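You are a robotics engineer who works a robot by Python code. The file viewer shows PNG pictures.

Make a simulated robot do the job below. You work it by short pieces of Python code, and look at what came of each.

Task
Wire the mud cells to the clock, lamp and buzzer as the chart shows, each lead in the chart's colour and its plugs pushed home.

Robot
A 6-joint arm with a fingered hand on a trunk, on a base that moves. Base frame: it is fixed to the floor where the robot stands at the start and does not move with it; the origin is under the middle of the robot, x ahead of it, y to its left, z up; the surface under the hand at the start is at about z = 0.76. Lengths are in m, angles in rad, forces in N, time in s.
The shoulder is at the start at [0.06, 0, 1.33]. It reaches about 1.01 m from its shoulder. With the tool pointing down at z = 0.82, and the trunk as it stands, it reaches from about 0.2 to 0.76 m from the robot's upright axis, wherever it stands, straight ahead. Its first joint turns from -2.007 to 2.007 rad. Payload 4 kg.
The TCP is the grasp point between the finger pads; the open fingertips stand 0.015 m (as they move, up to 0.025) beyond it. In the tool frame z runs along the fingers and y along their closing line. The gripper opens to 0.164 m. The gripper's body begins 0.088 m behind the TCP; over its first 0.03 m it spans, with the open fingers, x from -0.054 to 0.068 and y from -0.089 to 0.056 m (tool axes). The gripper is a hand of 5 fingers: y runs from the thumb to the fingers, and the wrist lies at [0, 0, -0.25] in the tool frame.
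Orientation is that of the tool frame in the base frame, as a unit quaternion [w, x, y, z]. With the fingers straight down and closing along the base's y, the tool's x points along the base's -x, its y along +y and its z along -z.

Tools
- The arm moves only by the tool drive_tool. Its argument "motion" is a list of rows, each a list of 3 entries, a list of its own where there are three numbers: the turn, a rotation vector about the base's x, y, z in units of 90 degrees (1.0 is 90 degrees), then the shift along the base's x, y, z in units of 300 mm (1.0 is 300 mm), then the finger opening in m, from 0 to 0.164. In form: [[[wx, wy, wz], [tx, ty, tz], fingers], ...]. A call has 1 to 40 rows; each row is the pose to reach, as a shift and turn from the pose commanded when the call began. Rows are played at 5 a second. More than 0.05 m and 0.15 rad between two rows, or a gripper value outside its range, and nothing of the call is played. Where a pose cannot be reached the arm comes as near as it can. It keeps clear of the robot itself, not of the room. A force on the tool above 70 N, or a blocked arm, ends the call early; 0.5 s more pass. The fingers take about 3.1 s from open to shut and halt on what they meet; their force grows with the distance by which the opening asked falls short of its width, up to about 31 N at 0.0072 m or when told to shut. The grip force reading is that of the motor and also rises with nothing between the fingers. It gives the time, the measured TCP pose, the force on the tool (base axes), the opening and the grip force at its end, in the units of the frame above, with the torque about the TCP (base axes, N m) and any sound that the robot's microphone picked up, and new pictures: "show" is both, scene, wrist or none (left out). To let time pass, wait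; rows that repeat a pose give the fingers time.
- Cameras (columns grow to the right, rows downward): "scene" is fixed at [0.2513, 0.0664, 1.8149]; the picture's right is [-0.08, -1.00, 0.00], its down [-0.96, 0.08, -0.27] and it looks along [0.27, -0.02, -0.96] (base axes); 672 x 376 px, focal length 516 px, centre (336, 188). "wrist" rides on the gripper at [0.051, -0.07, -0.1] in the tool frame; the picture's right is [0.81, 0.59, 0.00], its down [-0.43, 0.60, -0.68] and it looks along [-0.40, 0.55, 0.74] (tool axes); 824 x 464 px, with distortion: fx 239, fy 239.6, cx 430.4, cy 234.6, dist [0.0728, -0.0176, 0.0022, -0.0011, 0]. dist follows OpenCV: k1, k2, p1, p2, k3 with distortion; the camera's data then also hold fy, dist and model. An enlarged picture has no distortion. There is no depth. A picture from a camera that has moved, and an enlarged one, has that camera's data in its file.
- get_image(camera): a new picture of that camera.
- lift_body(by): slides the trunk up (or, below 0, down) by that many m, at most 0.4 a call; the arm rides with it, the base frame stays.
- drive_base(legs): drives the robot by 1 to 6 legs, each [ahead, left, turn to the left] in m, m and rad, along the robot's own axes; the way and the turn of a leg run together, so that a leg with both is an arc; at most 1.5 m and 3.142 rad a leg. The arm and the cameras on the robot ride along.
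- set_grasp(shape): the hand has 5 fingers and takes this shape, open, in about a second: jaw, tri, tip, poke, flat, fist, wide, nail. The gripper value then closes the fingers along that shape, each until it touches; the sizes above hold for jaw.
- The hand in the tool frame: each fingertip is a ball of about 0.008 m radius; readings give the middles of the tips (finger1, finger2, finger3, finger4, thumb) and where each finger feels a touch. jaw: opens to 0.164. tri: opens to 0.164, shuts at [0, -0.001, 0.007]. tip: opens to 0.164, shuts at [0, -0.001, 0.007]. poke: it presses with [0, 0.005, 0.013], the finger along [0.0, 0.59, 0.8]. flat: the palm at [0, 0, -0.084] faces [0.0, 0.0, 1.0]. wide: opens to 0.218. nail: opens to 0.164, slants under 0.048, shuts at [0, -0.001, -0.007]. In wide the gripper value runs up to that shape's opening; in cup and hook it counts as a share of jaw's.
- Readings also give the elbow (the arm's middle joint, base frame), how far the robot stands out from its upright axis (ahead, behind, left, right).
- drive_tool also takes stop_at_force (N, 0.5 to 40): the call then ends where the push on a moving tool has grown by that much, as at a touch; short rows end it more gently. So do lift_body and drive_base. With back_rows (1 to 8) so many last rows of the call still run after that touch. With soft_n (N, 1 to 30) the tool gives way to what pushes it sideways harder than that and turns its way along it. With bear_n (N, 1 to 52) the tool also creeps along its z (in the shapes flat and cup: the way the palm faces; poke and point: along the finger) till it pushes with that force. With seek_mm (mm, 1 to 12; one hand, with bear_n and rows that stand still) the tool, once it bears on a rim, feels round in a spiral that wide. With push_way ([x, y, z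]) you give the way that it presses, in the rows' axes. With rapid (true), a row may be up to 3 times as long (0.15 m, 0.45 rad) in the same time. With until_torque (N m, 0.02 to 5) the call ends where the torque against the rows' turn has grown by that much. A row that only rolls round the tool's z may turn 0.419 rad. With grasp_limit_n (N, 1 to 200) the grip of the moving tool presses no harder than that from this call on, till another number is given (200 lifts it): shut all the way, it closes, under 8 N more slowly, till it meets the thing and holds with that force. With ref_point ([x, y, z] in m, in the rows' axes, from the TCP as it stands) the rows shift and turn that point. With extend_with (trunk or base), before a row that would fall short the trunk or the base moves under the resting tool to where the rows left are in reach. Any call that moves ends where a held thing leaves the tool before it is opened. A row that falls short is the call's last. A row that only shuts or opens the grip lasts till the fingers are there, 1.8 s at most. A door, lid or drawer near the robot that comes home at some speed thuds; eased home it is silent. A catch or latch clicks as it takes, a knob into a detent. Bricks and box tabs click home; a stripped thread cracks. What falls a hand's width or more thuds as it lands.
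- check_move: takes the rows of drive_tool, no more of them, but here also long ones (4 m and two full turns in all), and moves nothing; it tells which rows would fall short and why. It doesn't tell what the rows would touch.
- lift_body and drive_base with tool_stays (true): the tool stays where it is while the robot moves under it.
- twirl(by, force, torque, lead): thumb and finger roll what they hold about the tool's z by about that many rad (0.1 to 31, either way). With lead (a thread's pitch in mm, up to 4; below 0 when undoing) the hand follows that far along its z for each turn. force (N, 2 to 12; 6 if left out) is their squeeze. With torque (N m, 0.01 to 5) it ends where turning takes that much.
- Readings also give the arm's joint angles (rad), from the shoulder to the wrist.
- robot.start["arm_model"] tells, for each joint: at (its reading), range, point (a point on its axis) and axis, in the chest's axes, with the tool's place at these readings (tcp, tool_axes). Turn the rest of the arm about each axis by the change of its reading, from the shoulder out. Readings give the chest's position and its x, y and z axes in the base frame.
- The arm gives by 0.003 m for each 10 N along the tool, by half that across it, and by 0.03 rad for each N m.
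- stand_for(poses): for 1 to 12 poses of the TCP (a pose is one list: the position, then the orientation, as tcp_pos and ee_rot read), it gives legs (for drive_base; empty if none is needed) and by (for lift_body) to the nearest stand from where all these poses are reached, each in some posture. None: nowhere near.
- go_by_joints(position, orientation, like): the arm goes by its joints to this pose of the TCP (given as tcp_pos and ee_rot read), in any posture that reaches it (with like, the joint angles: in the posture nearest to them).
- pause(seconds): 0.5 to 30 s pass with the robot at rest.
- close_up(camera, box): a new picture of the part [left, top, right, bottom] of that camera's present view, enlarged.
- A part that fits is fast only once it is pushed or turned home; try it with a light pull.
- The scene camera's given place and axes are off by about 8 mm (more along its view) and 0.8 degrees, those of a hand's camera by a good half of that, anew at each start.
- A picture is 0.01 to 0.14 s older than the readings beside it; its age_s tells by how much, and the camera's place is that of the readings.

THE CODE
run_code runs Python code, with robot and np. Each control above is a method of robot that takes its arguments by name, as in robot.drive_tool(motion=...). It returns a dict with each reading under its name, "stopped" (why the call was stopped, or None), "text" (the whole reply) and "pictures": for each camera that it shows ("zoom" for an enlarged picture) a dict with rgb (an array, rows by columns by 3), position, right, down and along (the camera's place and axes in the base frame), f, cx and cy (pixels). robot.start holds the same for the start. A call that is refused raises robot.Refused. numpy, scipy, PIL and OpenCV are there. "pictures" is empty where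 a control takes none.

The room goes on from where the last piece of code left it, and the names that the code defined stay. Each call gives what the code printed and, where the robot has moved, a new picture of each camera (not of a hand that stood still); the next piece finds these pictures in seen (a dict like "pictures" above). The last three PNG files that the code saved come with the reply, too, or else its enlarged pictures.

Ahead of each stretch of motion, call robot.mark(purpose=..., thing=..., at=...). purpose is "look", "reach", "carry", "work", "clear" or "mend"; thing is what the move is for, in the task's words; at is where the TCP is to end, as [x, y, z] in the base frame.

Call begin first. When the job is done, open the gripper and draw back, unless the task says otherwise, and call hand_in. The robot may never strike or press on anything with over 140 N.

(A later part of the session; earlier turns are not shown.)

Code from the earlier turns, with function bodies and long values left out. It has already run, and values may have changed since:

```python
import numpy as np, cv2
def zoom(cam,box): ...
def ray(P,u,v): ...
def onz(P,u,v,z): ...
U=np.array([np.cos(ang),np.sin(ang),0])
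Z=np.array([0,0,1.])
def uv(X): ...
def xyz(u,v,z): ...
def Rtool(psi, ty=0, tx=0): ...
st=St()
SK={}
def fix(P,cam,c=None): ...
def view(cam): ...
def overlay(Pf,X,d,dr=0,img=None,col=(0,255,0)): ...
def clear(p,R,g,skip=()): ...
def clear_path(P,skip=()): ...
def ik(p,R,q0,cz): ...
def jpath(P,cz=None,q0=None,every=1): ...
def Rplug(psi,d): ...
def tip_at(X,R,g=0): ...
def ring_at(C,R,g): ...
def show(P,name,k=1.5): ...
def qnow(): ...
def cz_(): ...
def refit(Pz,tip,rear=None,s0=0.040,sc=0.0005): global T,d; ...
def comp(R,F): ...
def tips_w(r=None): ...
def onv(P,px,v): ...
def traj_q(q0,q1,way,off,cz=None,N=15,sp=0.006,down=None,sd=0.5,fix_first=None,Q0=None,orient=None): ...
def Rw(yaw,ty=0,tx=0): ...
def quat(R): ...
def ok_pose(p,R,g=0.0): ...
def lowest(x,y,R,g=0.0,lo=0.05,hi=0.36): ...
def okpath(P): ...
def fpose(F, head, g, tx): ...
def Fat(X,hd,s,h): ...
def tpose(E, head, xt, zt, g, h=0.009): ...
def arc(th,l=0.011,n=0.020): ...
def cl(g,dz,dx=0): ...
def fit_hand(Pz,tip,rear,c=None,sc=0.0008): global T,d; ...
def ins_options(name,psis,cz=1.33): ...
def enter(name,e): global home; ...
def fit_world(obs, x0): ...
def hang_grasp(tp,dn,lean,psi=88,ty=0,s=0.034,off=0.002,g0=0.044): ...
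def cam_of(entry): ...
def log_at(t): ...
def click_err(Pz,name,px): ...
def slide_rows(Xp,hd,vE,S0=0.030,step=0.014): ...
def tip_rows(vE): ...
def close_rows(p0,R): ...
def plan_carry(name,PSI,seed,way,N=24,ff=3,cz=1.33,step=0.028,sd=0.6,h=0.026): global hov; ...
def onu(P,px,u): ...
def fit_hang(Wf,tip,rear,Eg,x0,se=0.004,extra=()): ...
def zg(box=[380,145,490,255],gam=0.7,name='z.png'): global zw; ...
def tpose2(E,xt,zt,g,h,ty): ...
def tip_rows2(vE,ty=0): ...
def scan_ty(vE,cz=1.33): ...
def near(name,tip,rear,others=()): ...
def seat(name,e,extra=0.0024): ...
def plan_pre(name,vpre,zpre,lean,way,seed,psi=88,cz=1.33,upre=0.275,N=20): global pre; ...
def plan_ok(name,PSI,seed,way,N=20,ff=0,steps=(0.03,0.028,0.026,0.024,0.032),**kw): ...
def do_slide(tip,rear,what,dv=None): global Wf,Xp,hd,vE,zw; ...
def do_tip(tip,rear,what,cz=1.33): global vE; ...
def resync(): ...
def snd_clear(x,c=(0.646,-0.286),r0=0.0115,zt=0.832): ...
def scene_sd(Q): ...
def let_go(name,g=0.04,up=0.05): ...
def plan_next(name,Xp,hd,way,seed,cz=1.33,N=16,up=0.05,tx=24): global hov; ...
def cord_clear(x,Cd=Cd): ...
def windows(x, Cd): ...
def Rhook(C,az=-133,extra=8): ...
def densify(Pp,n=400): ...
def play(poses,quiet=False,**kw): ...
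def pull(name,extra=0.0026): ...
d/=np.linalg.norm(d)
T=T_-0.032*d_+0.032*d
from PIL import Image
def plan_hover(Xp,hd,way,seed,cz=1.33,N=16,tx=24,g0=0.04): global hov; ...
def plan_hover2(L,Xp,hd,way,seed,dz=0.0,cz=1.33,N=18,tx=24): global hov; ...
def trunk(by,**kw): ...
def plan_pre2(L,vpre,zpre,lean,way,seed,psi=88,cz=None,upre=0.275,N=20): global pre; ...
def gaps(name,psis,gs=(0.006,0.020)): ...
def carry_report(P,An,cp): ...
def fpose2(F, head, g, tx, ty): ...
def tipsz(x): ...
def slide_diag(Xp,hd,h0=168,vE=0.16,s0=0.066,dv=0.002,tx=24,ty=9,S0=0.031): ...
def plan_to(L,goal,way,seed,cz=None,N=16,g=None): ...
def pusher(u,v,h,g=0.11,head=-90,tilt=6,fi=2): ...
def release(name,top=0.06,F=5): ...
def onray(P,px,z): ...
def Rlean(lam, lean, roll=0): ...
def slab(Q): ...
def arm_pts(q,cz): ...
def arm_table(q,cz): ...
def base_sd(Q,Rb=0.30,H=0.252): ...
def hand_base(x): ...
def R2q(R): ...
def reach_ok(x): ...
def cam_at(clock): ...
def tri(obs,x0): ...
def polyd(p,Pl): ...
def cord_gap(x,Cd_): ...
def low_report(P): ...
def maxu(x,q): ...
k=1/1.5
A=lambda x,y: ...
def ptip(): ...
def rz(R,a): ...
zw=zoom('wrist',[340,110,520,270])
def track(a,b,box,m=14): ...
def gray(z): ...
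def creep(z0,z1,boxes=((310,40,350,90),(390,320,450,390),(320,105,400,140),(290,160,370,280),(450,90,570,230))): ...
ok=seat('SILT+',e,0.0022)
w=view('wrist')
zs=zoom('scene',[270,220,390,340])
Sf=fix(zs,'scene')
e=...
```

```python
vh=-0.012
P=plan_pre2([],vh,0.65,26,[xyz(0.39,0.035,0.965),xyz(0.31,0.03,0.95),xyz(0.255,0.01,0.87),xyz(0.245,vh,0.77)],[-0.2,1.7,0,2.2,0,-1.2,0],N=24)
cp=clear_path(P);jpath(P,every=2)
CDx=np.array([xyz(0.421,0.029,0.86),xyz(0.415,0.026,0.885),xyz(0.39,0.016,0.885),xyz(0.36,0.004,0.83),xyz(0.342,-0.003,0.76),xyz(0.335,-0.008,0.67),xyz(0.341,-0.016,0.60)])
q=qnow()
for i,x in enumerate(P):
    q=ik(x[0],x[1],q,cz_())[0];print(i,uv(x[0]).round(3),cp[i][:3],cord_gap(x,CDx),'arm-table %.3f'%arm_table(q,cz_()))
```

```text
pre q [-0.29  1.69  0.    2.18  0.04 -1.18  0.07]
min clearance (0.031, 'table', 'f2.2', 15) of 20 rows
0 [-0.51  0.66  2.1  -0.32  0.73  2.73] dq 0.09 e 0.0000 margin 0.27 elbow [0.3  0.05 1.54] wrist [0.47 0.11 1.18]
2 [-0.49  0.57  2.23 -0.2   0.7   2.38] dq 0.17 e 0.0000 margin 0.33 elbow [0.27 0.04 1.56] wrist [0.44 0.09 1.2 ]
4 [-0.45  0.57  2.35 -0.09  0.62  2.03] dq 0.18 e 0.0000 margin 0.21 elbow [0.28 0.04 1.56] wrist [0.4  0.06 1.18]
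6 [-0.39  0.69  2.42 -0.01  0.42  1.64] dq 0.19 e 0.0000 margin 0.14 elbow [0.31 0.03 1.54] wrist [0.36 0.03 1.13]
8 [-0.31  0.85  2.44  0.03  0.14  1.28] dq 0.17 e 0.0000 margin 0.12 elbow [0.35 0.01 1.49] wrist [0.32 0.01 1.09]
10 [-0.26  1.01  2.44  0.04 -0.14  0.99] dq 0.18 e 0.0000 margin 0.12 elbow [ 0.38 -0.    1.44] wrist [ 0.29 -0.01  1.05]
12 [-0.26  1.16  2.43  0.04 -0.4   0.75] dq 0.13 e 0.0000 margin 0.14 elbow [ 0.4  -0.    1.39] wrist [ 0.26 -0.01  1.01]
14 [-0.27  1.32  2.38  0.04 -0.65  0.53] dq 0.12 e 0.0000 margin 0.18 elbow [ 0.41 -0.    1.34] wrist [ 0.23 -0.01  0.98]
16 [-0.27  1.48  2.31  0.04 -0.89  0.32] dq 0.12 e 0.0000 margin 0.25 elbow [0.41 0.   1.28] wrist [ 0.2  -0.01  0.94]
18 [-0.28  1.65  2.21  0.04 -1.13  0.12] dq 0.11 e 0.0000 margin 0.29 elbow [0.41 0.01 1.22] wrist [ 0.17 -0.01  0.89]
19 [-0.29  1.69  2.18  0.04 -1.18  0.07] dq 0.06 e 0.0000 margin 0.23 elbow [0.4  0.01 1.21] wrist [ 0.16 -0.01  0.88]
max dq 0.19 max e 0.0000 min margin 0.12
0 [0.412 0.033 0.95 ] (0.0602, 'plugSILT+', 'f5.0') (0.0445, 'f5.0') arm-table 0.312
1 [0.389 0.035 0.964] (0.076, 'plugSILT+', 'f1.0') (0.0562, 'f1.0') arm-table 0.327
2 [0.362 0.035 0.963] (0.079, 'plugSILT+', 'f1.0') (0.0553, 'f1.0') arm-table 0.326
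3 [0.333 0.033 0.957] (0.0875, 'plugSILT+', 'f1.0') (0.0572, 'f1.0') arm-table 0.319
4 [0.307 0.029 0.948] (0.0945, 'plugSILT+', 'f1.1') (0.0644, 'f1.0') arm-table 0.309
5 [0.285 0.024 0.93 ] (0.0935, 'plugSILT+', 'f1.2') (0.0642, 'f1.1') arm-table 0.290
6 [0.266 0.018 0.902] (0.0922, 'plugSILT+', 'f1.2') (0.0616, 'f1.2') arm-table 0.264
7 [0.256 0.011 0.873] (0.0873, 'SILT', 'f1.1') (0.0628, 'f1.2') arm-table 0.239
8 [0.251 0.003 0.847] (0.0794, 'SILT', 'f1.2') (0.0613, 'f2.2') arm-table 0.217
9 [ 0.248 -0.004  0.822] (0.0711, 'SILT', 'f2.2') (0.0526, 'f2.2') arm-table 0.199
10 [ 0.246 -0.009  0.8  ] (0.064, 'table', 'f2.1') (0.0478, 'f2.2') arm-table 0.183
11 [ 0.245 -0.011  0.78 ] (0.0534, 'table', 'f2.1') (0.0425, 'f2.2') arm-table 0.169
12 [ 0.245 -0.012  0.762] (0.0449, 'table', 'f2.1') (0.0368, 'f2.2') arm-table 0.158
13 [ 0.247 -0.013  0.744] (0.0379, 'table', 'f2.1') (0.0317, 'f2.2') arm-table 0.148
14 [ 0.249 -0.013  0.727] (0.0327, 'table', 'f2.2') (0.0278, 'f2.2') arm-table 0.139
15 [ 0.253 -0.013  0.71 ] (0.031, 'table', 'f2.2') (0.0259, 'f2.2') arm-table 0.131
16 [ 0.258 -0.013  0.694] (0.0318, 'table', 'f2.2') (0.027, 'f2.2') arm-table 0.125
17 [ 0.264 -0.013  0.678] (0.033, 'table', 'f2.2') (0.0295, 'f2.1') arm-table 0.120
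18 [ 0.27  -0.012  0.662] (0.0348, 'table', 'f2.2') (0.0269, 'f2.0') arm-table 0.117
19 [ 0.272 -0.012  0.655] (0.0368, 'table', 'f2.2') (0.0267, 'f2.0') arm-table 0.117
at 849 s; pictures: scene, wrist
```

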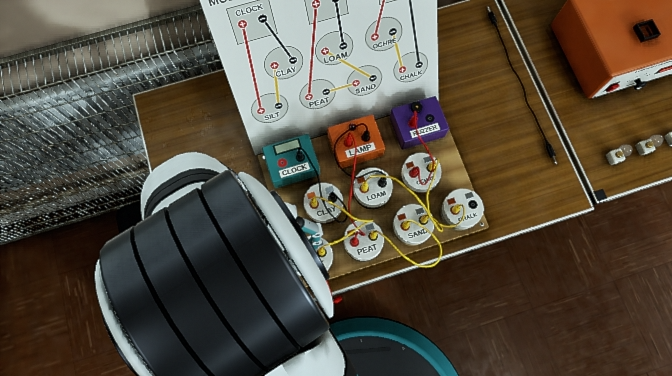

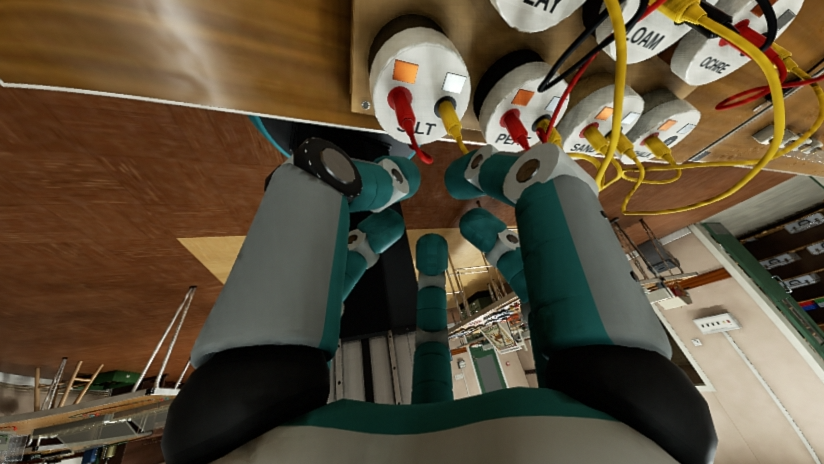

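```python
robot.mark(purpose='reach',thing='red lead, its hanging second plug',at=[float(a) for a in P[-1][0]])
r=play(P)
w=view('wrist');show((255*(w['rgb']/255.)**0.7).astype(np.uint8),'w.png',1.5)
zs=zoom('scene',[290,260,400,340]);show(zs,'s.png',1.5)
```

```text
t 853.0 uvz [ 0.273  -0.0127  0.6551] err mm [ 0.8 -0.6 -0.3] deg [-0.12 -0.21  0.1 ] F [-0.2, -0.2, 0.2] T [-0.01, 0.0, 0.01] gap 0.0536 grip 0.0 stopped None
  q [-0.276, 1.698, 0.0, 2.178, 0.04, -1.19, 0.058] chest [0.0027, 0.0016, 1.2877]
   fingertips: [[0.0337, -0.0103, 0.0076], [0.0209, 0.0281, 0.0071], [-0.0206, 0.0288, 0.0073], [-0.0335, -0.0113, 0.0075], [-0.0002, -0.0347, 0.0073]]
   joints allow a turn about the tool's z of: [2.793, -2.967]
at 853 s; pictures: scene, wrist, w.png, s.png
```

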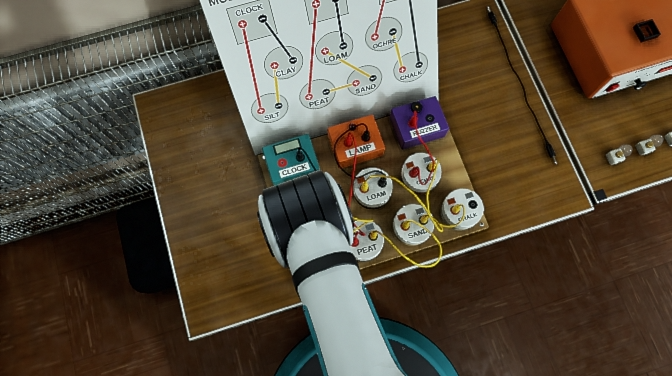

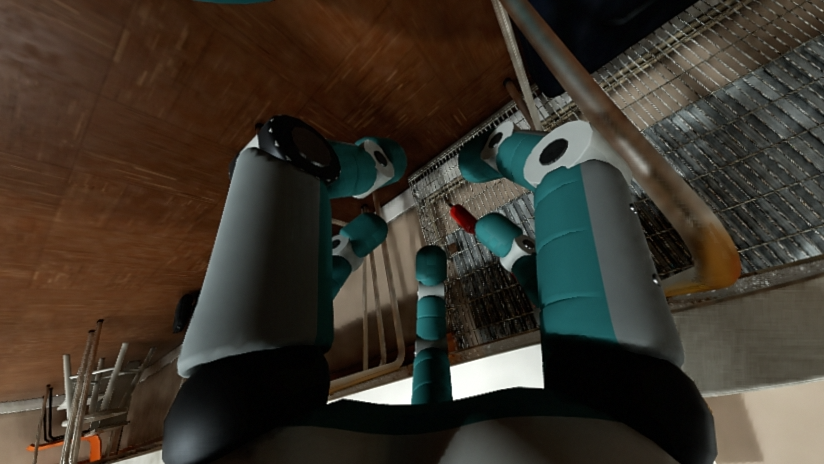

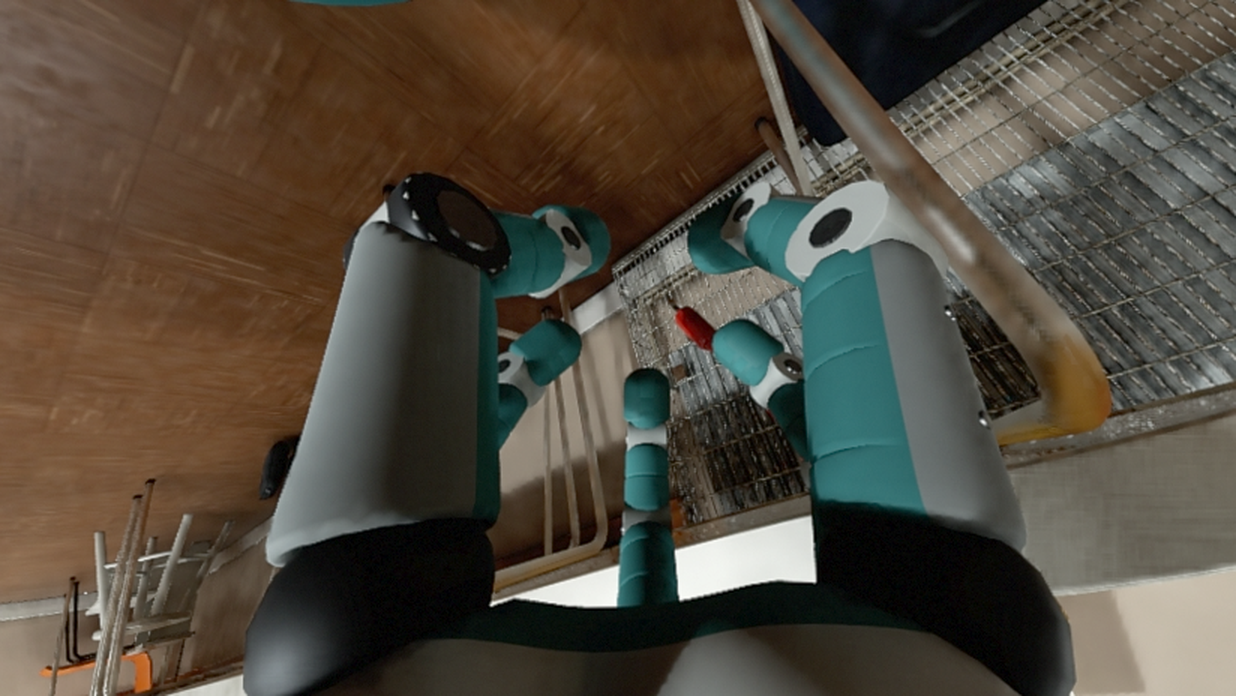

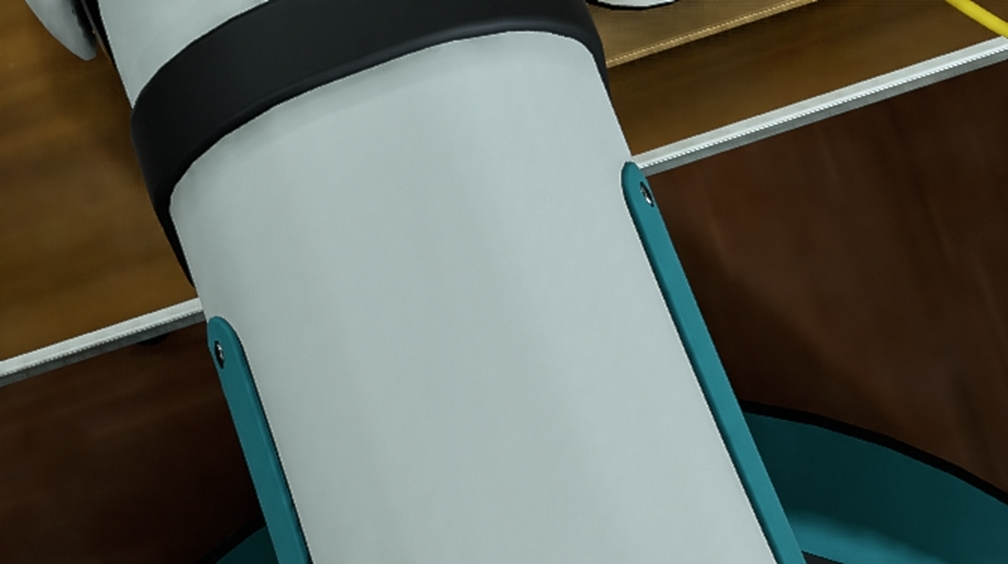

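```python
zw=zoom('wrist',[420,180,510,260]);Wf=fix(zw,'wrist');show(np.clip((zw['rgb']/255.)**0.6*255,0,255).astype(np.uint8),'z.png',1.5)
show(Image.fromarray(Sf['rgb'][200:300,300:420]).resize((960,800),Image.LANCZOS).__array__(),'s.png',1.0)
```

```text
Traceback (most recent call last):
  File "code429", line 2, in <module>
    show(Image.fromarray(Sf['rgb'][200:300,300:420]).resize((960,800),Image.LANCZOS).__array__(),'s.png',1.0)
         ^^^^^^^^^^^^^^^^^^^^^^^^^^^^^^^^^^^^^^^^^^^^^^^^^^^^^^^^^^^^^^^^^^^^^^^^^^^^^^^^^^^^^
AttributeError: 'Image' object has no attribute '__array__'
at 853 s; pictures: z.png
```

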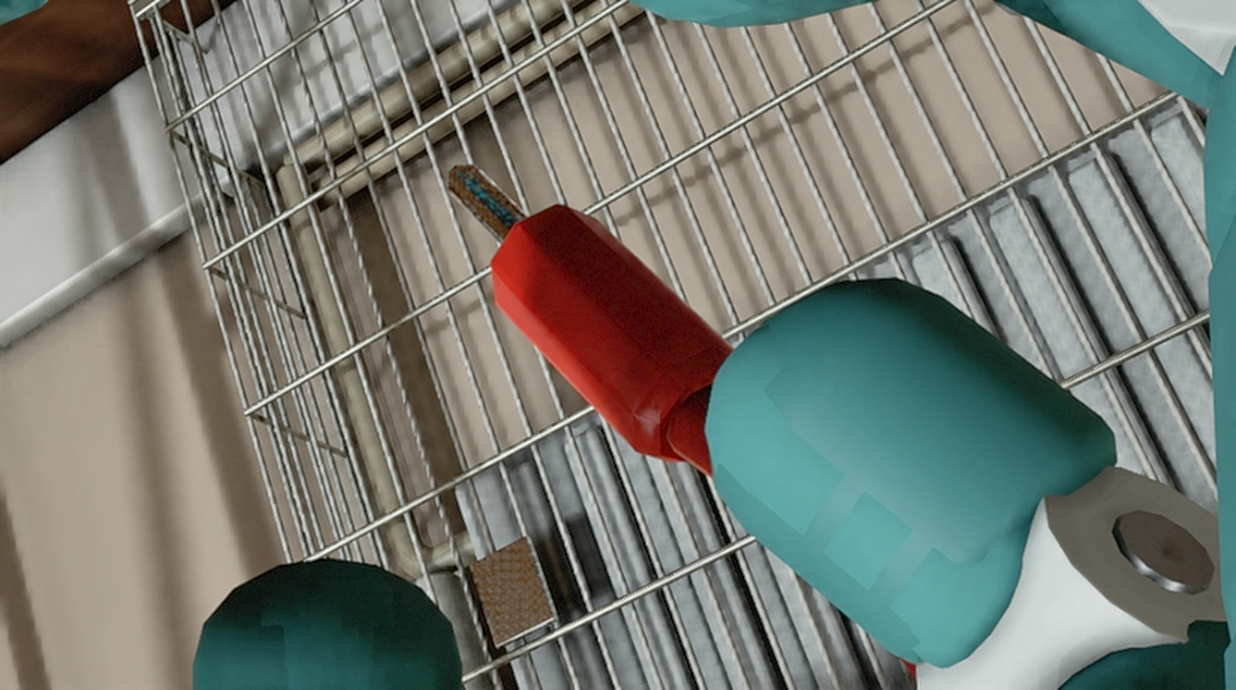

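```python
tp,dn=fit_world([(Wf,0,A(455,170),0.3),(Wf,0.0448,A(703,425),0.4),(Sf,0.0448,A(527,381),2.0),(Sf,0.018,A(551,369),2.0)],xyz(0.345,-0.02,0.60))
im=overlay(Wf,tp,dn);show(np.clip((np.array(im['rgb'] if isinstance(im,dict) else im)/255.)**0.6*255,0,255).astype(np.uint8),'o.png',1.5)
im=overlay(Sf,tp,dn);im=np.array(im['rgb'] if isinstance(im,dict) else im);show(im[200:300,300:420],'s.png',7)
```

```text
tip [ 0.3435 -0.0266  0.5974] dir [ 0.117 -0.367 -0.923] sd [0.0012 0.0003 0.0008 0.02   0.0125] cost 0.8
at 853 s; pictures: o.png, s.png
```

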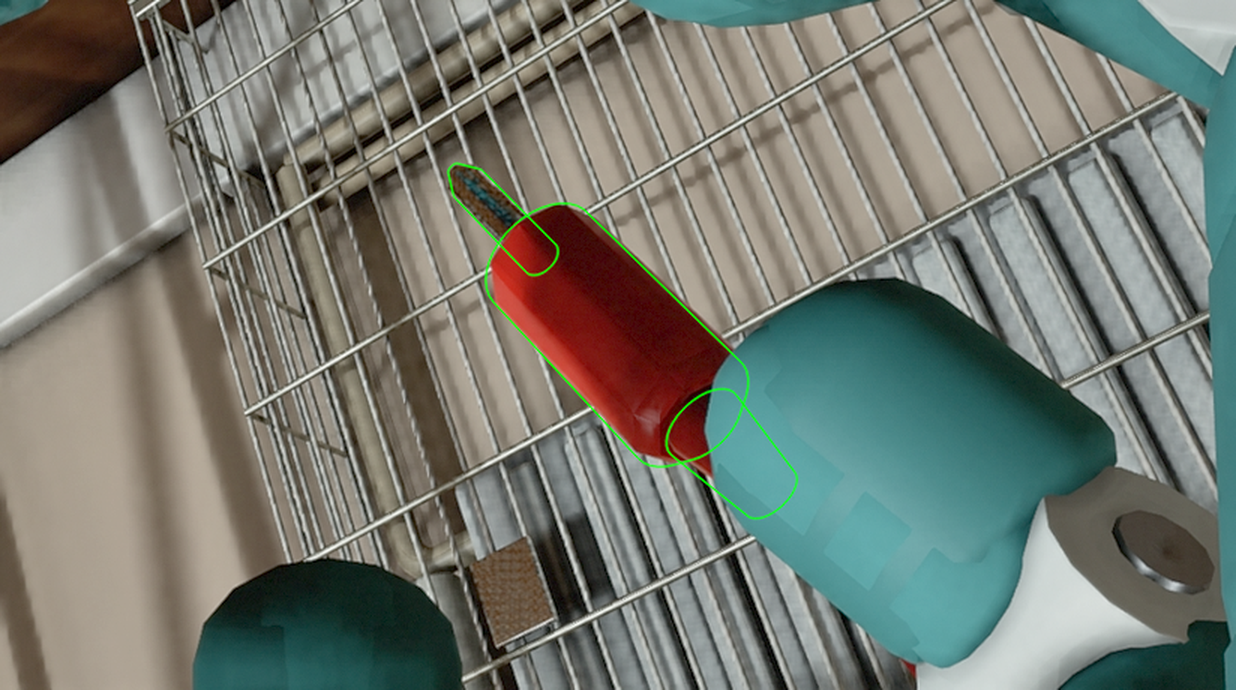

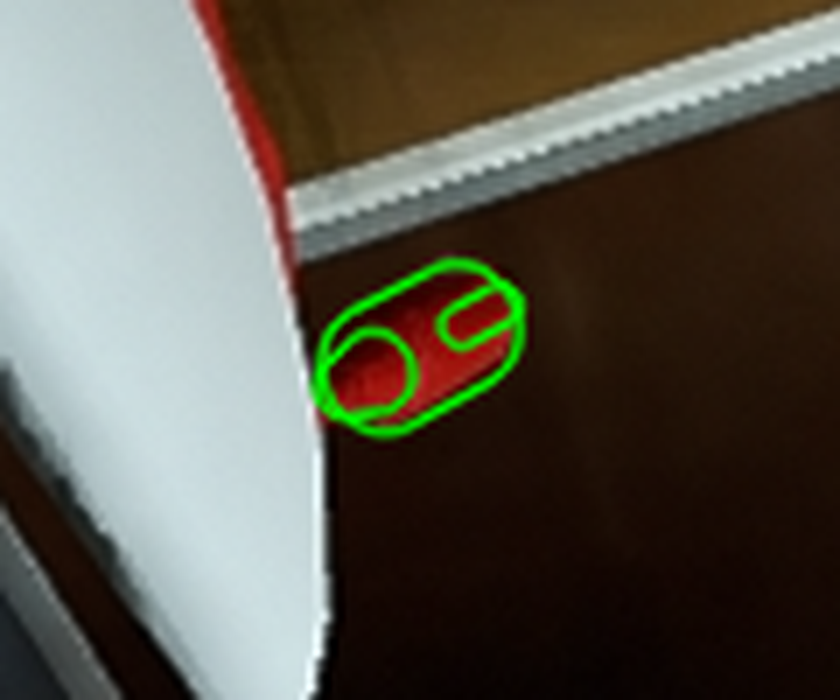

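```python
dr=ray(Wf,*A(905,670));
for u_ in (0.328,0.334,0.34):
    t=(u_-uv(Wf['position'])[0])/(dr@U);print(uv(Wf['position']+t*dr).round(3))
CDx=np.array([tp-0.045*dn,tp-0.055*dn,xyz(0.334,0.001,0.672),xyz(0.333,0.003,0.70),xyz(0.338,0.0,0.735),xyz(0.342,-0.003,0.76),xyz(0.36,0.004,0.83)])
for ty in (0,10,16,20):
    Pg=hang_grasp(tp,dn,25,psi=90,ty=ty,s=0.040,off=-0.001,g0=0.044)
    print(ty,'d in tool',(Pg[-1][1].T@dn).round(2),min(clear(*x) for x in Pg[:-1]),min(cord_gap(x,CDx) for x in Pg[:-1]),min(cord_gap(x,np.array([tp,tp-0.02*dn,tp-0.045*dn]))[0]-0.0047 for x in Pg[:-1]),len(Pg));jpath(Pg,every=0)
```

```text
[0.328 0.001 0.67 ]
[ 0.334 -0.001  0.668]
[ 0.34  -0.002  0.667]
0 d in tool [-0.37 -0.28  0.89] (-0.0061, 'table', 'f2.2') (-0.0089, 'body') 0.0108 7
max dq 0.05 max e 0.0001 min margin 0.25
10 d in tool [-0.2  -0.3   0.93] (-0.0088, 'table', 'f3.2') (-0.0102, 'body') 0.0119 8
max dq 0.11 max e 0.0001 min margin 0.26
16 d in tool [-0.1  -0.31  0.95] (-0.0098, 'table', 'f3.2') (-0.0081, 'body') 0.011800000000000001 9
max dq 0.13 max e 0.0001 min margin 0.25
20 d in tool [-0.03 -0.31  0.95] (-0.0099, 'table', 'f3.2') (-0.0086, 'f3.2') 0.011800000000000001 9
max dq 0.15 max e 0.0001 min margin 0.25
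at 853 s; pictures: none, as the robot has not moved
```

```python
for ln in (30,33,36):
  for ty in (12,18):
    Pg=hang_grasp(tp,dn,ln,psi=90,ty=ty,s=0.040,off=-0.001,g0=0.044)
    print(ln,ty,'d in tool',(Pg[-1][1].T@dn).round(2),min(clear(*x) for x in Pg[:-1]),min(cord_gap(x,CDx) for x in Pg[:-1]),round(min(cord_gap(x,np.array([tp,tp-0.02*dn,tp-0.045*dn]))[0]-0.0047 for x in Pg[:-1]),4),len(Pg));jpath(Pg,every=0)
```

```text
30 12 d in tool [-0.17 -0.39  0.91] (-0.0037, 'table', 'f3.2') (-0.0019, 'body') 0.0108 8
max dq 0.13 max e 0.0001 min margin 0.23
30 18 d in tool [-0.06 -0.39  0.92] (-0.0042, 'table', 'f3.2') (-0.0014, 'f3.2') 0.0108 9
max dq 0.15 max e 0.0001 min margin 0.23
33 12 d in tool [-0.17 -0.43  0.88] (-0.0017, 'table', 'f3.2') (0.0027, 'body') 0.0102 8
max dq 0.13 max e 0.0001 min margin 0.21
33 18 d in tool [-0.06 -0.44  0.89] (-0.0024, 'table', 'f3.2') (0.0014, 'f3.2') 0.0101 9
max dq 0.15 max e 0.0002 min margin 0.22
36 12 d in tool [-0.17 -0.48  0.86] (0.0012, 'table', 'f3.2') (0.0051, 'f2.0') 0.0094 9
max dq 0.11 max e 0.0001 min margin 0.16
36 18 d in tool [-0.06 -0.49  0.87] (0.0006, 'table', 'f3.2') (0.0032, 'f3.2') 0.0093 10
max dq 0.14 max e 0.0002 min margin 0.20
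at 853 s; pictures: none, as the robot has not moved
```

```python
for ln,off in ((31,0.005),(34,0.005),(31,0.007),(34,0.007)):
  for ty in (16,):
    Pg=hang_grasp(tp,dn,ln,psi=90,ty=ty,s=0.040,off=off,g0=0.042)
    print(ln,off,ty,'d in tool',(Pg[-1][1].T@dn).round(2),[clear(*x)[0] for x in Pg],[cord_gap(x,CDx)[0] for x in Pg[:-1]],round(min(cord_gap(x,np.array([tp,tp-0.02*dn,tp-0.045*dn]))[0]-0.0047 for x in Pg[:-1]),4),len(Pg));jpath(Pg,every=0)
    x=Pg[-1];C=x[0]+0.006*x[1][:,2];print('   s at ring plane',((tp-C)@x[1][:,2]/(dn@x[1][:,2])).round(4))
```

```text
31 0.005 16 d in tool [-0.1  -0.41  0.91] [0.0353, 0.0315, 0.0251, 0.0155, 0.0045, 0.0012, 0.0005, 0.0086] [0.0211, 0.0177, 0.0137, 0.0088, 0.0063, 0.007, 0.0053] 0.0098 8
max dq 0.15 max e 0.0002 min margin 0.23
   s at ring plane 0.0428
34 0.005 16 d in tool [-0.1  -0.46  0.88] [0.0361, 0.0343, 0.0304, 0.0249, 0.0159, 0.0065, 0.0038, 0.0032, 0.0117] [0.0217, 0.0193, 0.0162, 0.0124, 0.0079, 0.0064, 0.0087, 0.0072] 0.01 9
max dq 0.13 max e 0.0001 min margin 0.21
   s at ring plane 0.0432
31 0.007 16 d in tool [-0.1  -0.41  0.91] [0.0353, 0.0316, 0.0254, 0.0162, 0.0053, 0.0023, 0.0021, 0.0101] [0.0211, 0.0178, 0.0139, 0.0093, 0.0063, 0.0078, 0.006] 0.0087 8
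max dq 0.15 max e 0.0001 min margin 0.23
   s at ring plane 0.044
34 0.007 16 d in tool [-0.1  -0.46  0.88] [0.0359, 0.0335, 0.0286, 0.0208, 0.0094, 0.0047, 0.0043, 0.0133] [0.0215, 0.0186, 0.015, 0.0102, 0.0064, 0.0083, 0.0083] 0.0089 8
max dq 0.15 max e 0.0002 min margin 0.21
   s at ring plane 0.0444
at 853 s; pictures: none, as the robot has not moved
```

```python
Pg=hang_grasp(tp,dn,34,psi=90,ty=16,s=0.038,off=0.006,g0=0.042)
print([clear(*x)[0] for x in Pg]);assert okpath(Pg)
robot.mark(purpose='reach',thing='red lead, its hanging second plug',at=[float(a) for a in Pg[-1][0]])
r=play(Pg[:-1])
zw=zoom('wrist',[340,110,520,270]);Wf=fix(zw,'wrist');im=overlay(Wf,tp,dn);show(np.clip((np.array(im)/255.)**0.6*255,0,255).astype(np.uint8),'o.png',1.5)
```

```text
[0.0361, 0.0343, 0.0304, 0.025, 0.0164, 0.0077, 0.0055, 0.0052, 0.0134]
t 855.0 uvz [ 0.3302 -0.0098  0.6373] err mm [0.2 1.5 0.1] deg [ 0.31  0.14 -0.01] F [-0.7, -0.5, 0.7] T [0.01, 0.01, -0.01] gap 0.041 grip 0.0 stopped None
  q [-0.646, 1.74, 0.0, 2.009, 0.494, -1.145, 0.002] chest [0.001, 0.0025, 1.2887]
   fingertips: [[0.0229, -0.0073, 0.005], [0.0145, 0.0205, 0.0036], [-0.0141, 0.0188, 0.0053], [-0.0229, -0.0074, 0.0037], [0.0003, -0.0252, 0.0052]]
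   joints allow a turn about the tool's z of: [2.967, -2.967]
at 855 s; pictures: scene, wrist, o.png
```

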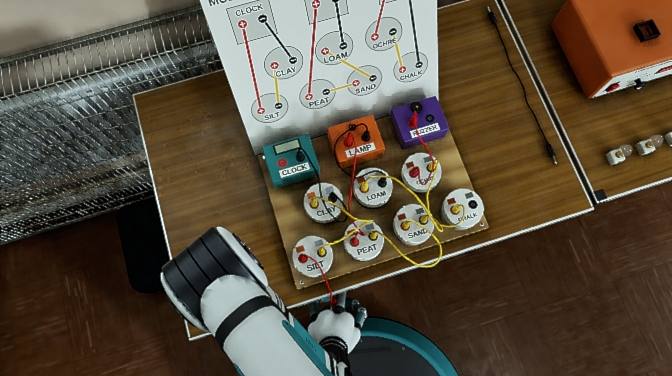

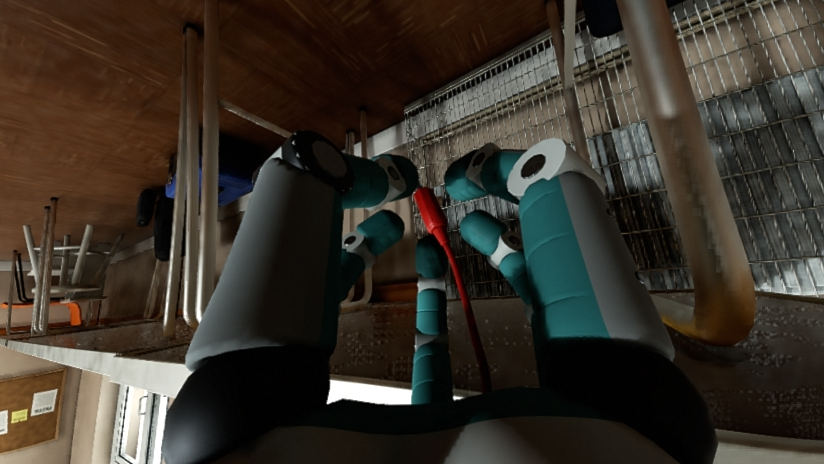

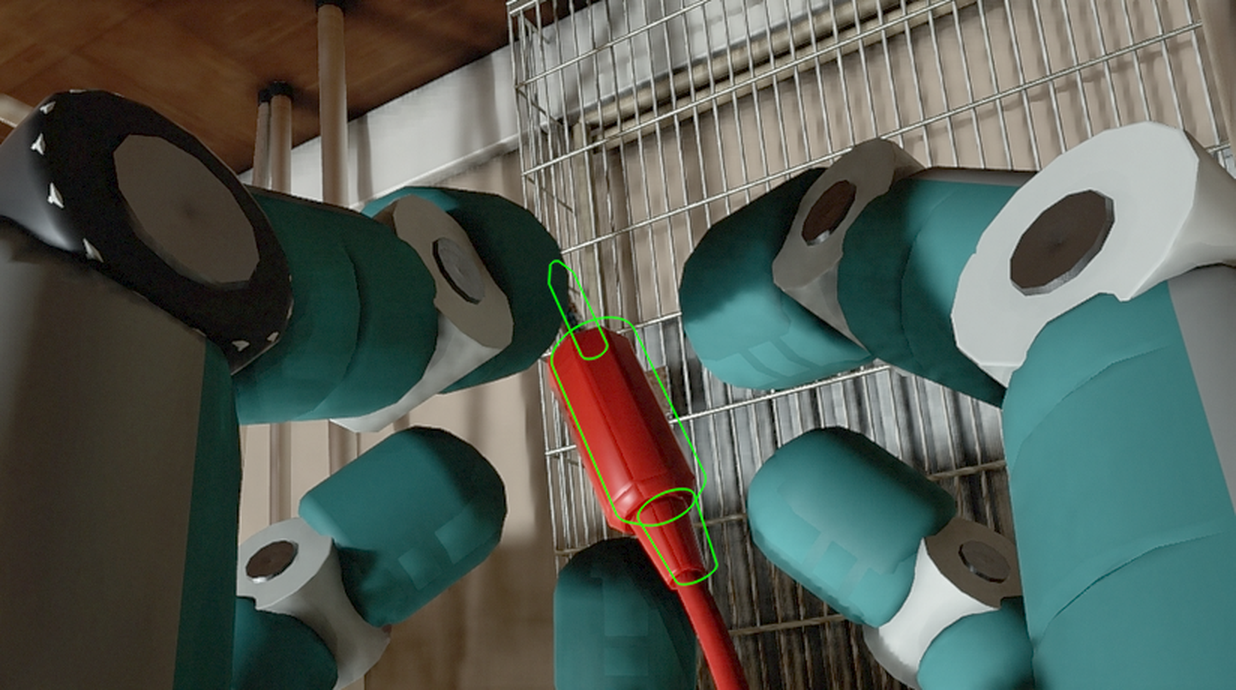

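```python
r=play([Pg[-1]],grasp_limit_n=15);zg(gam=0.6)
```

```text
t 857.5 uvz [ 0.3293 -0.0095  0.6363] err mm [-0.7  1.6 -0.9] deg [0.2  0.06 0.12] F [-0.1, -0.4, -0.3] T [-0.01, -0.01, 0.02] gap 0.0041 grip 14.8 stopped None
  q [-0.642, 1.742, 0.0, 2.007, 0.492, -1.145, 0.0] chest [0.001, 0.0025, 1.2887]
   mean force: [0.08, -0.08, 0.04]
   fingertips: [[0.0108, -0.0028, 0.0079], [0.0082, 0.01, 0.0067], [-0.0077, 0.009, 0.0082], [-0.0106, -0.0034, 0.0071], [0.0005, -0.0096, 0.0069]]
   touch: [[0.0054, -0.0022, 0.0083], [0.0042, 0.0069, 0.0053], [-0.0043, 0.0055, 0.0068], [-0.0062, -0.0018, 0.0071], [0.0003, -0.0056, 0.0076]]
   joints allow a turn about the tool's z of: [2.967, -2.967]
at 857 s; pictures: scene, wrist, z.png
```

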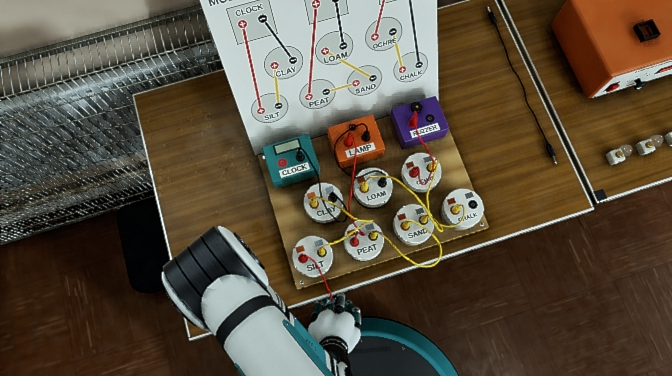

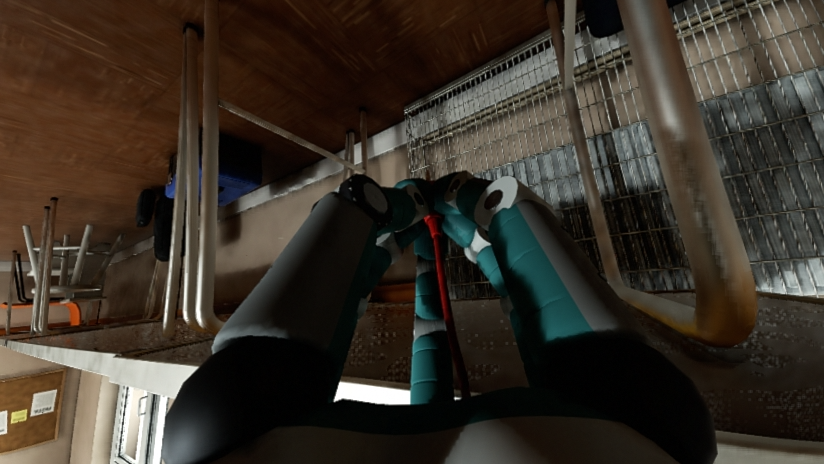

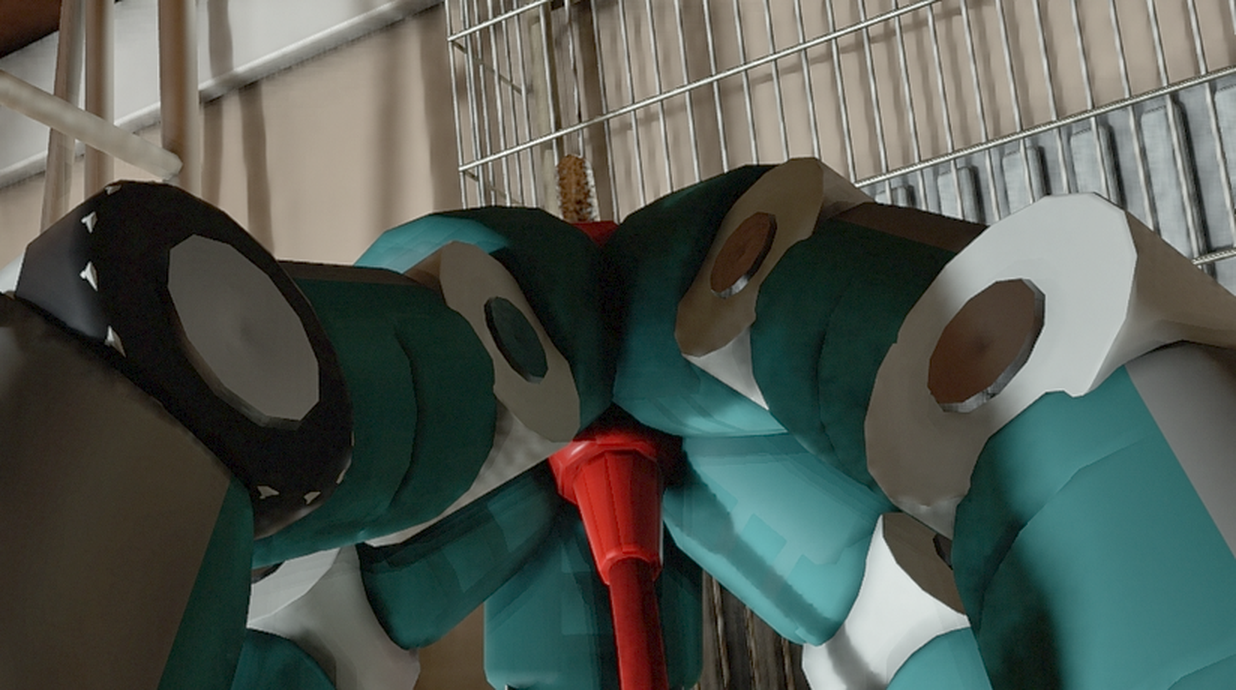

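```python
fit_hand(zw,A(571,158),A(628,566))
gaps('CLOCK+',[-150,-130,-110,-90,-75,-62,-50,-40,-30,-20,-10,0,15,30])
for ps in (-62,-50,-40,-30,-20,-10,0):
    x=tip_at(SK['CLOCK+']-0.018*Z,Rplug(ps,d),0.006)
    q,e,_=ik(x[0],x[1],np.array([-0.3,1.1,0,1.3,-0.1,0.9,2.5]),cz_());print(ps,q.round(2),round(e,4),clear(*x,skip=('CLOCK',)))
for n in ('SILT+','SILT-','CLAY+','CLAY-','CLOCK+','CLOCK-'): print(n,uv(SK[n]).round(3))
```

```text
T [ 0.0017 -0.0063  0.0467] d [ 0.023 -0.183  0.983] tilt 10.6 sd [0.0003 0.0004 0.0009 0.0076 0.0097] cost 0.9
 s of fingers [0.0385, 0.0421, 0.0408, 0.0397, 0.0385] world dir [ 0.4  -0.23 -0.89]
-150 [[(5.1, 'plugCLOCK-', 'f5.0'), (11.3, 'CLOCK', 'f5.0')], [(3.5, 'plugCLOCK-', 'f5.0'), (10.0, 'CLOCK', 'f5.0')]]
-130 [[(-4.7, 'plugCLOCK-', 'f1.1'), (11.3, 'CLOCK', 'f5.0')], [(-4.6, 'plugCLOCK-', 'f1.1'), (10.0, 'CLOCK', 'f5.0')]]
-110 [[(-6.5, 'plugCLOCK-', 'f1.1'), (11.3, 'CLOCK', 'f5.0')], [(-9.6, 'plugCLOCK-', 'f1.1'), (10.0, 'CLOCK', 'f5.0')]]
-90 [[(3.8, 'plugCLOCK-', 'f1.1'), (11.3, 'CLOCK', 'f5.0')], [(2.0, 'plugCLOCK-', 'f1.0'), (10.0, 'CLOCK', 'f5.0')]]
-75 [[(8.2, 'plugCLOCK-', 'f2.1'), (11.3, 'CLOCK', 'f5.0')], [(7.7, 'plugCLOCK-', 'f2.1'), (10.0, 'CLOCK', 'f5.0')]]
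-62 [[(3.9, 'plugCLOCK-', 'f2.1'), (11.3, 'CLOCK', 'f5.0')], [(1.8, 'plugCLOCK-', 'f2.1'), (10.0, 'CLOCK', 'f5.0')]]
-50 [[(1.5, 'plugCLOCK-', 'f2.1'), (11.3, 'CLOCK', 'f5.0')], [(-2.0, 'plugCLOCK-', 'f2.1'), (10.0, 'CLOCK', 'f5.0')]]
-40 [[(1.2, 'plugCLOCK-', 'f2.1'), (11.3, 'CLOCK', 'f5.0')], [(-2.7, 'plugCLOCK-', 'f2.1'), (10.0, 'CLOCK', 'f5.0')]]
-30 [[(2.7, 'plugCLOCK-', 'f2.1'), (11.3, 'CLOCK', 'f5.0')], [(-1.0, 'plugCLOCK-', 'f2.1'), (10.0, 'CLOCK', 'f5.0')]]
-20 [[(5.5, 'plugCLOCK-', 'f2.1'), (11.3, 'CLOCK', 'f5.0')], [(2.6, 'plugCLOCK-', 'f2.1'), (10.0, 'CLOCK', 'f5.0')]]
-10 [[(9.1, 'plugCLOCK-', 'f2.1'), (11.3, 'CLOCK', 'f5.0')], [(6.8, 'plugCLOCK-', 'f2.0'), (10.0, 'CLOCK', 'f5.0')]]
0 [[(11.3, 'CLOCK', 'f5.0')], [(9.8, 'plugCLOCK-', 'f2.0'), (10.0, 'CLOCK', 'f5.0')]]
15 [[(7.7, 'plugCLOCK-', 'f3.1'), (11.3, 'CLOCK', 'f5.0')], [(5.2, 'plugCLOCK-', 'f3.1'), (10.0, 'CLOCK', 'f5.0')]]
30 [[(3.1, 'plugCLOCK-', 'f3.1'), (11.3, 'CLOCK', 'f5.0')], [(-0.8, 'plugCLOCK-', 'f3.1'), (10.0, 'CLOCK', 'f5.0')]]
-62 [-0.3   1.14  0.    1.37 -0.07  0.81  2.78] 0.0 (0.0039, 'plugCLOCK-', 'f2.1')
-50 [-0.32  1.14  0.    1.38 -0.12  0.79  2.63] 0.0 (0.0015, 'plugCLOCK-', 'f2.1')
-40 [-0.33  1.13  0.    1.4  -0.16  0.77  2.5 ] 0.0 (0.0012, 'plugCLOCK-', 'f2.1')
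-30 [-0.34  1.12  0.    1.43 -0.2   0.74  2.36] 0.0 (0.0027, 'plugCLOCK-', 'f2.1')
-20 [-0.35  1.1   0.    1.46 -0.24  0.7   2.23] 0.0001 (0.0055, 'plugCLOCK-', 'f2.1')
-10 [-0.35  1.09  0.    1.49 -0.28  0.66  2.1 ] 0.0 (0.0091, 'plugCLOCK-', 'f2.1')
0 [-0.36  1.08  0.    1.52 -0.31  0.61  1.97] 0.0 (0.0127, 'plugCLOCK-', 'f2.0')
SILT+ [0.421 0.029 0.822]
SILT- [ 0.421 -0.009  0.822]
CLAY+ [ 0.517 -0.023  0.822]
CLAY- [ 0.517 -0.061  0.822]
CLOCK+ [0.619 0.013 0.822]
CLOCK- [ 0.619 -0.025  0.822]
at 857 s; pictures: none, as the robot has not moved
```

```python
PSI=-73
print(uv(st.p+st.R@T).round(3))
way=[xyz(0.298,-0.018,0.603),xyz(0.272,-0.005,0.70),xyz(0.28,0.03,0.82),xyz(0.33,0.09,0.895),xyz(0.43,0.115,0.91),xyz(0.53,0.085,0.905),xyz(0.595,0.035,0.885)]
P=plan_ok('CLOCK+',PSI,[-0.28,1.05,0,1.4,-0.03,0.87,2.9],way,N=28,ff=2,h=0.028,cz=cz_(),steps=(0.032,0.034,0.03,0.036))
cp=clear_path(P);jpath(P,every=3);carry_report(P,SK['SILT+']+0.06*Z,cp)
```

```text
[ 0.351 -0.021  0.596]
end q [-0.29  1.05  0.    1.41 -0.03  0.87  2.92]
min clearance (0.0235, 'table', 'f3.2', 0) of 30 rows
0 [-0.67  1.73  2.04  0.49 -1.12  0.03] dq 0.03 e 0.0000 margin 0.29 elbow [0.37 0.13 1.19] wrist [0.18 0.04 0.84]
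3 [-0.64  1.51  2.24  0.42 -0.85  0.23] dq 0.10 e 0.0000 margin 0.33 elbow [0.38 0.13 1.27] wrist [0.2  0.05 0.92]
6 [-0.53  1.25  2.38  0.38 -0.57  0.41] dq 0.09 e 0.0000 margin 0.19 elbow [0.39 0.09 1.37] wrist [0.24 0.04 0.99]
9 [-0.42  1.02  2.43  0.35 -0.27  0.62] dq 0.10 e 0.0000 margin 0.13 elbow [0.37 0.05 1.44] wrist [0.29 0.03 1.04]
12 [-0.35  0.8   2.45  0.31  0.07  0.89] dq 0.12 e 0.0001 margin 0.12 elbow [0.34 0.02 1.51] wrist [0.33 0.02 1.1 ]
15 [-0.43  0.59  2.39  0.24  0.4   1.32] dq 0.14 e 0.0000 margin 0.17 elbow [0.28 0.03 1.56] wrist [0.38 0.05 1.17]
18 [-0.51  0.59  2.19  0.15  0.56  1.78] dq 0.14 e 0.0000 margin 0.37 elbow [0.28 0.05 1.56] wrist [0.45 0.1  1.2 ]
21 [-0.47  0.68  1.96  0.05  0.67  2.16] dq 0.12 e 0.0000 margin 0.60 elbow [0.3  0.05 1.54] wrist [0.52 0.1  1.2 ]
24 [-0.4   0.8   1.74  0.    0.76  2.49] dq 0.10 e 0.0000 margin 0.51 elbow [0.33 0.03 1.51] wrist [0.59 0.08 1.2 ]
27 [-0.32  0.94  1.53 -0.02  0.84  2.78] dq 0.10 e 0.0000 margin 0.23 elbow [0.36 0.01 1.47] wrist [0.65 0.04 1.17]
29 [-0.29  1.05  1.41 -0.03  0.87  2.92] dq 0.05 e 0.0000 margin 0.08 elbow [0.38 0.01 1.43] wrist [0.67 0.02 1.14]
max dq 0.16 max e 0.0001 min margin 0.08
0 [ 0.334 -0.02   0.597] tilt 25 win 10 anchor 19 dist 0.261 (0.0235, 'table', 'f3.2')
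1 [ 0.302 -0.017  0.603] tilt 20 win 6 anchor 15 dist 0.266 (0.0391, 'table', 'f3.2')
2 [ 0.288 -0.014  0.618] tilt 15 win 0 anchor 13 dist 0.257 (0.041, 'table', 'f2.2')
3 [ 0.281 -0.011  0.637] tilt 11 win -6 anchor 12 dist 0.243 (0.0369, 'table', 'f2.2')
4 [ 0.276 -0.009  0.658] tilt 9 win -12 anchor 11 dist 0.227 (0.0335, 'table', 'f2.2')
5 [ 0.274 -0.006  0.678] tilt 6 win -19 anchor 11 dist 0.212 (0.0304, 'table', 'f2.2')
6 [ 0.273 -0.004  0.697] tilt 5 win -25 anchor 11 dist 0.198 (0.0336, 'table', 'f2.1')
7 [ 0.273 -0.002  0.715] tilt 5 win -31 anchor 11 dist 0.185 (0.0392, 'table', 'f2.1')
8 [0.273 0.001 0.732] tilt 7 win -38 anchor 11 dist 0.173 (0.046, 'table', 'f2.1')
9 [0.274 0.005 0.749] tilt 9 win -44 anchor 10 dist 0.162 (0.0455, 'SILT', 'f2.2')
10 [0.276 0.011 0.767] tilt 12 win -50 anchor 9 dist 0.150 (0.0478, 'SILT', 'f2.2')
11 [0.278 0.018 0.787] tilt 14 win -56 anchor 8 dist 0.140 (0.0553, 'SILT', 'f2.2')
12 [0.28  0.026 0.808] tilt 17 win -62 anchor 5 dist 0.131 (0.0661, 'SILT', 'f2.1')
13 [0.284 0.039 0.835] tilt 19 win -69 anchor 0 dist 0.124 (0.0808, 'SILT', 'f2.1')
14 [0.295 0.056 0.859] tilt 20 win -74 anchor -8 dist 0.117 (0.0854, 'plugSILT+', 'f2.2')
15 [0.311 0.073 0.88 ] tilt 20 win -78 anchor -18 dist 0.113 (0.0909, 'plugSILT+', 'f2.1')
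16 [0.331 0.091 0.895] tilt 19 win -83 anchor -33 dist 0.112 (0.0956, 'plugSILT+', 'f2.1')
17 [0.359 0.105 0.903] tilt 17 win -88 anchor -52 dist 0.111 (0.0965, 'plugSILT+', 'f2.0')
18 [0.39  0.114 0.908] tilt 15 win -93 anchor -74 dist 0.110 (0.0968, 'plugSILT+', 'f2.0')
19 [0.422 0.116 0.91 ] tilt 13 win -99 anchor -96 dist 0.113 (0.0989, 'plugSILT+', 'f2.0')
20 [0.45  0.111 0.91 ] tilt 12 win -106 anchor -115 dist 0.115 (0.1009, 'plugSILT+', 'f2.0')
21 [0.477 0.103 0.909] tilt 10 win -112 anchor -132 dist 0.120 (0.1055, 'plugSILT+', 'f3.0')
22 [0.503 0.095 0.907] tilt 8 win -119 anchor -145 dist 0.130 (0.1141, 'plugSILT+', 'f3.0')
23 [0.527 0.086 0.905] tilt 7 win -126 anchor -155 dist 0.142 (0.1139, 'plugCLAY+', 'f2.0')
24 [0.549 0.074 0.902] tilt 5 win -132 anchor -162 dist 0.154 (0.1077, 'plugCLAY+', 'f2.0')
25 [0.569 0.059 0.897] tilt 4 win -139 anchor -170 dist 0.165 (0.1013, 'plugCLOCK-', 'f1.0')
26 [0.586 0.044 0.89 ] tilt 3 win -146 anchor -176 dist 0.177 (0.0807, 'plugCLOCK-', 'f1.0')
27 [0.601 0.03  0.879] tilt 2 win -153 anchor 180 dist 0.187 (0.0604, 'plugCLOCK-', 'f1.0')
28 [0.614 0.018 0.861] tilt 1 win -159 anchor 177 dist 0.196 (0.0389, 'plugCLOCK-', 'f1.0')
29 [0.619 0.013 0.85 ] tilt 0 win -163 anchor 175 dist 0.200 (0.0277, 'plugCLOCK-', 'f1.0')
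at 857 s; pictures: scene, wrist
```

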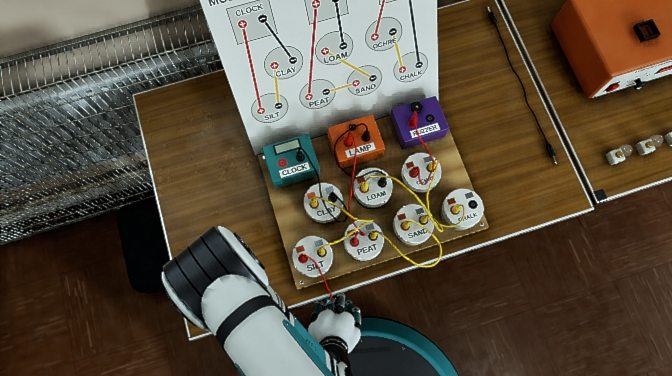

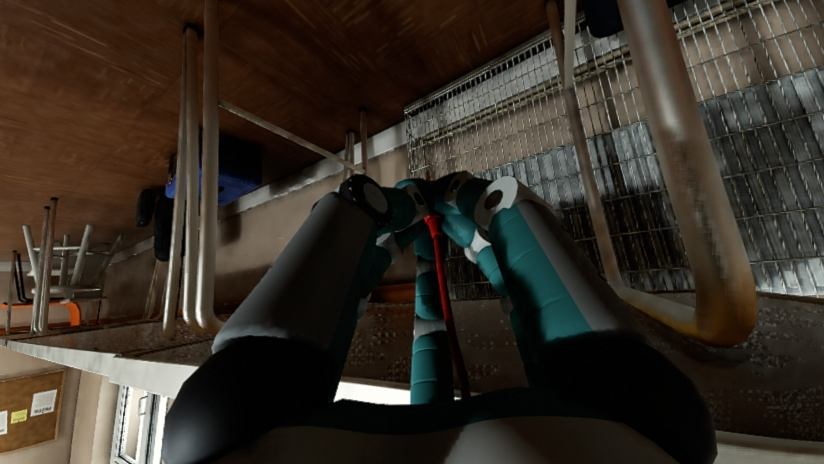

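```python
way=[xyz(0.298,-0.018,0.603),xyz(0.272,-0.005,0.70),xyz(0.278,0.035,0.83),xyz(0.325,0.095,0.925),xyz(0.43,0.118,0.945),xyz(0.53,0.085,0.925),xyz(0.595,0.035,0.89)]
P=plan_ok('CLOCK+',PSI,[-0.28,1.05,0,1.4,-0.03,0.87,2.9],way,N=28,ff=2,h=0.028,cz=cz_(),steps=(0.032,0.034,0.03,0.036))
cp=clear_path(P);jpath(P,every=0)
robot.mark(purpose='carry',thing='red lead to CLOCK +',at=[float(a) for a in P[-1][0]])
r=play(P);zg([380,110,490,255],gam=0.8)
```

```text
end q [-0.29  1.05  0.    1.41 -0.03  0.87  2.92]
min clearance (0.0233, 'table', 'f3.2', 0) of 31 rows
max dq 0.17 max e 0.0001 min margin 0.08
t 864.2 uvz [0.6221 0.0138 0.8955] err mm [ 1.  -0.3 -1.7] deg [-0.03  0.18  0.27] F [-0.2, -0.6, -0.2] T [-0.03, -0.01, 0.0] gap 0.004 grip 14.5 stopped None
  q [-0.283, 1.038, 0.0, 1.426, -0.024, 0.862, 2.915] chest [0.0024, 0.0027, 1.2881]
   fingertips: [[0.0108, -0.0028, 0.0079], [0.0082, 0.01, 0.0067], [-0.0077, 0.009, 0.0082], [-0.0102, -0.0018, 0.0067], [0.0005, -0.0096, 0.0069]]
   touch: [[0.007, -0.0025, 0.0087], [0.0054, 0.0055, 0.0059], [-0.0038, 0.0052, 0.0072], [-0.0054, -0.0012, 0.0069], [-0.0001, -0.0057, 0.007]]
   joints allow a turn about the tool's z of: [0.0, -5.934]
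at 864 s; pictures: scene, wrist, z.png
```

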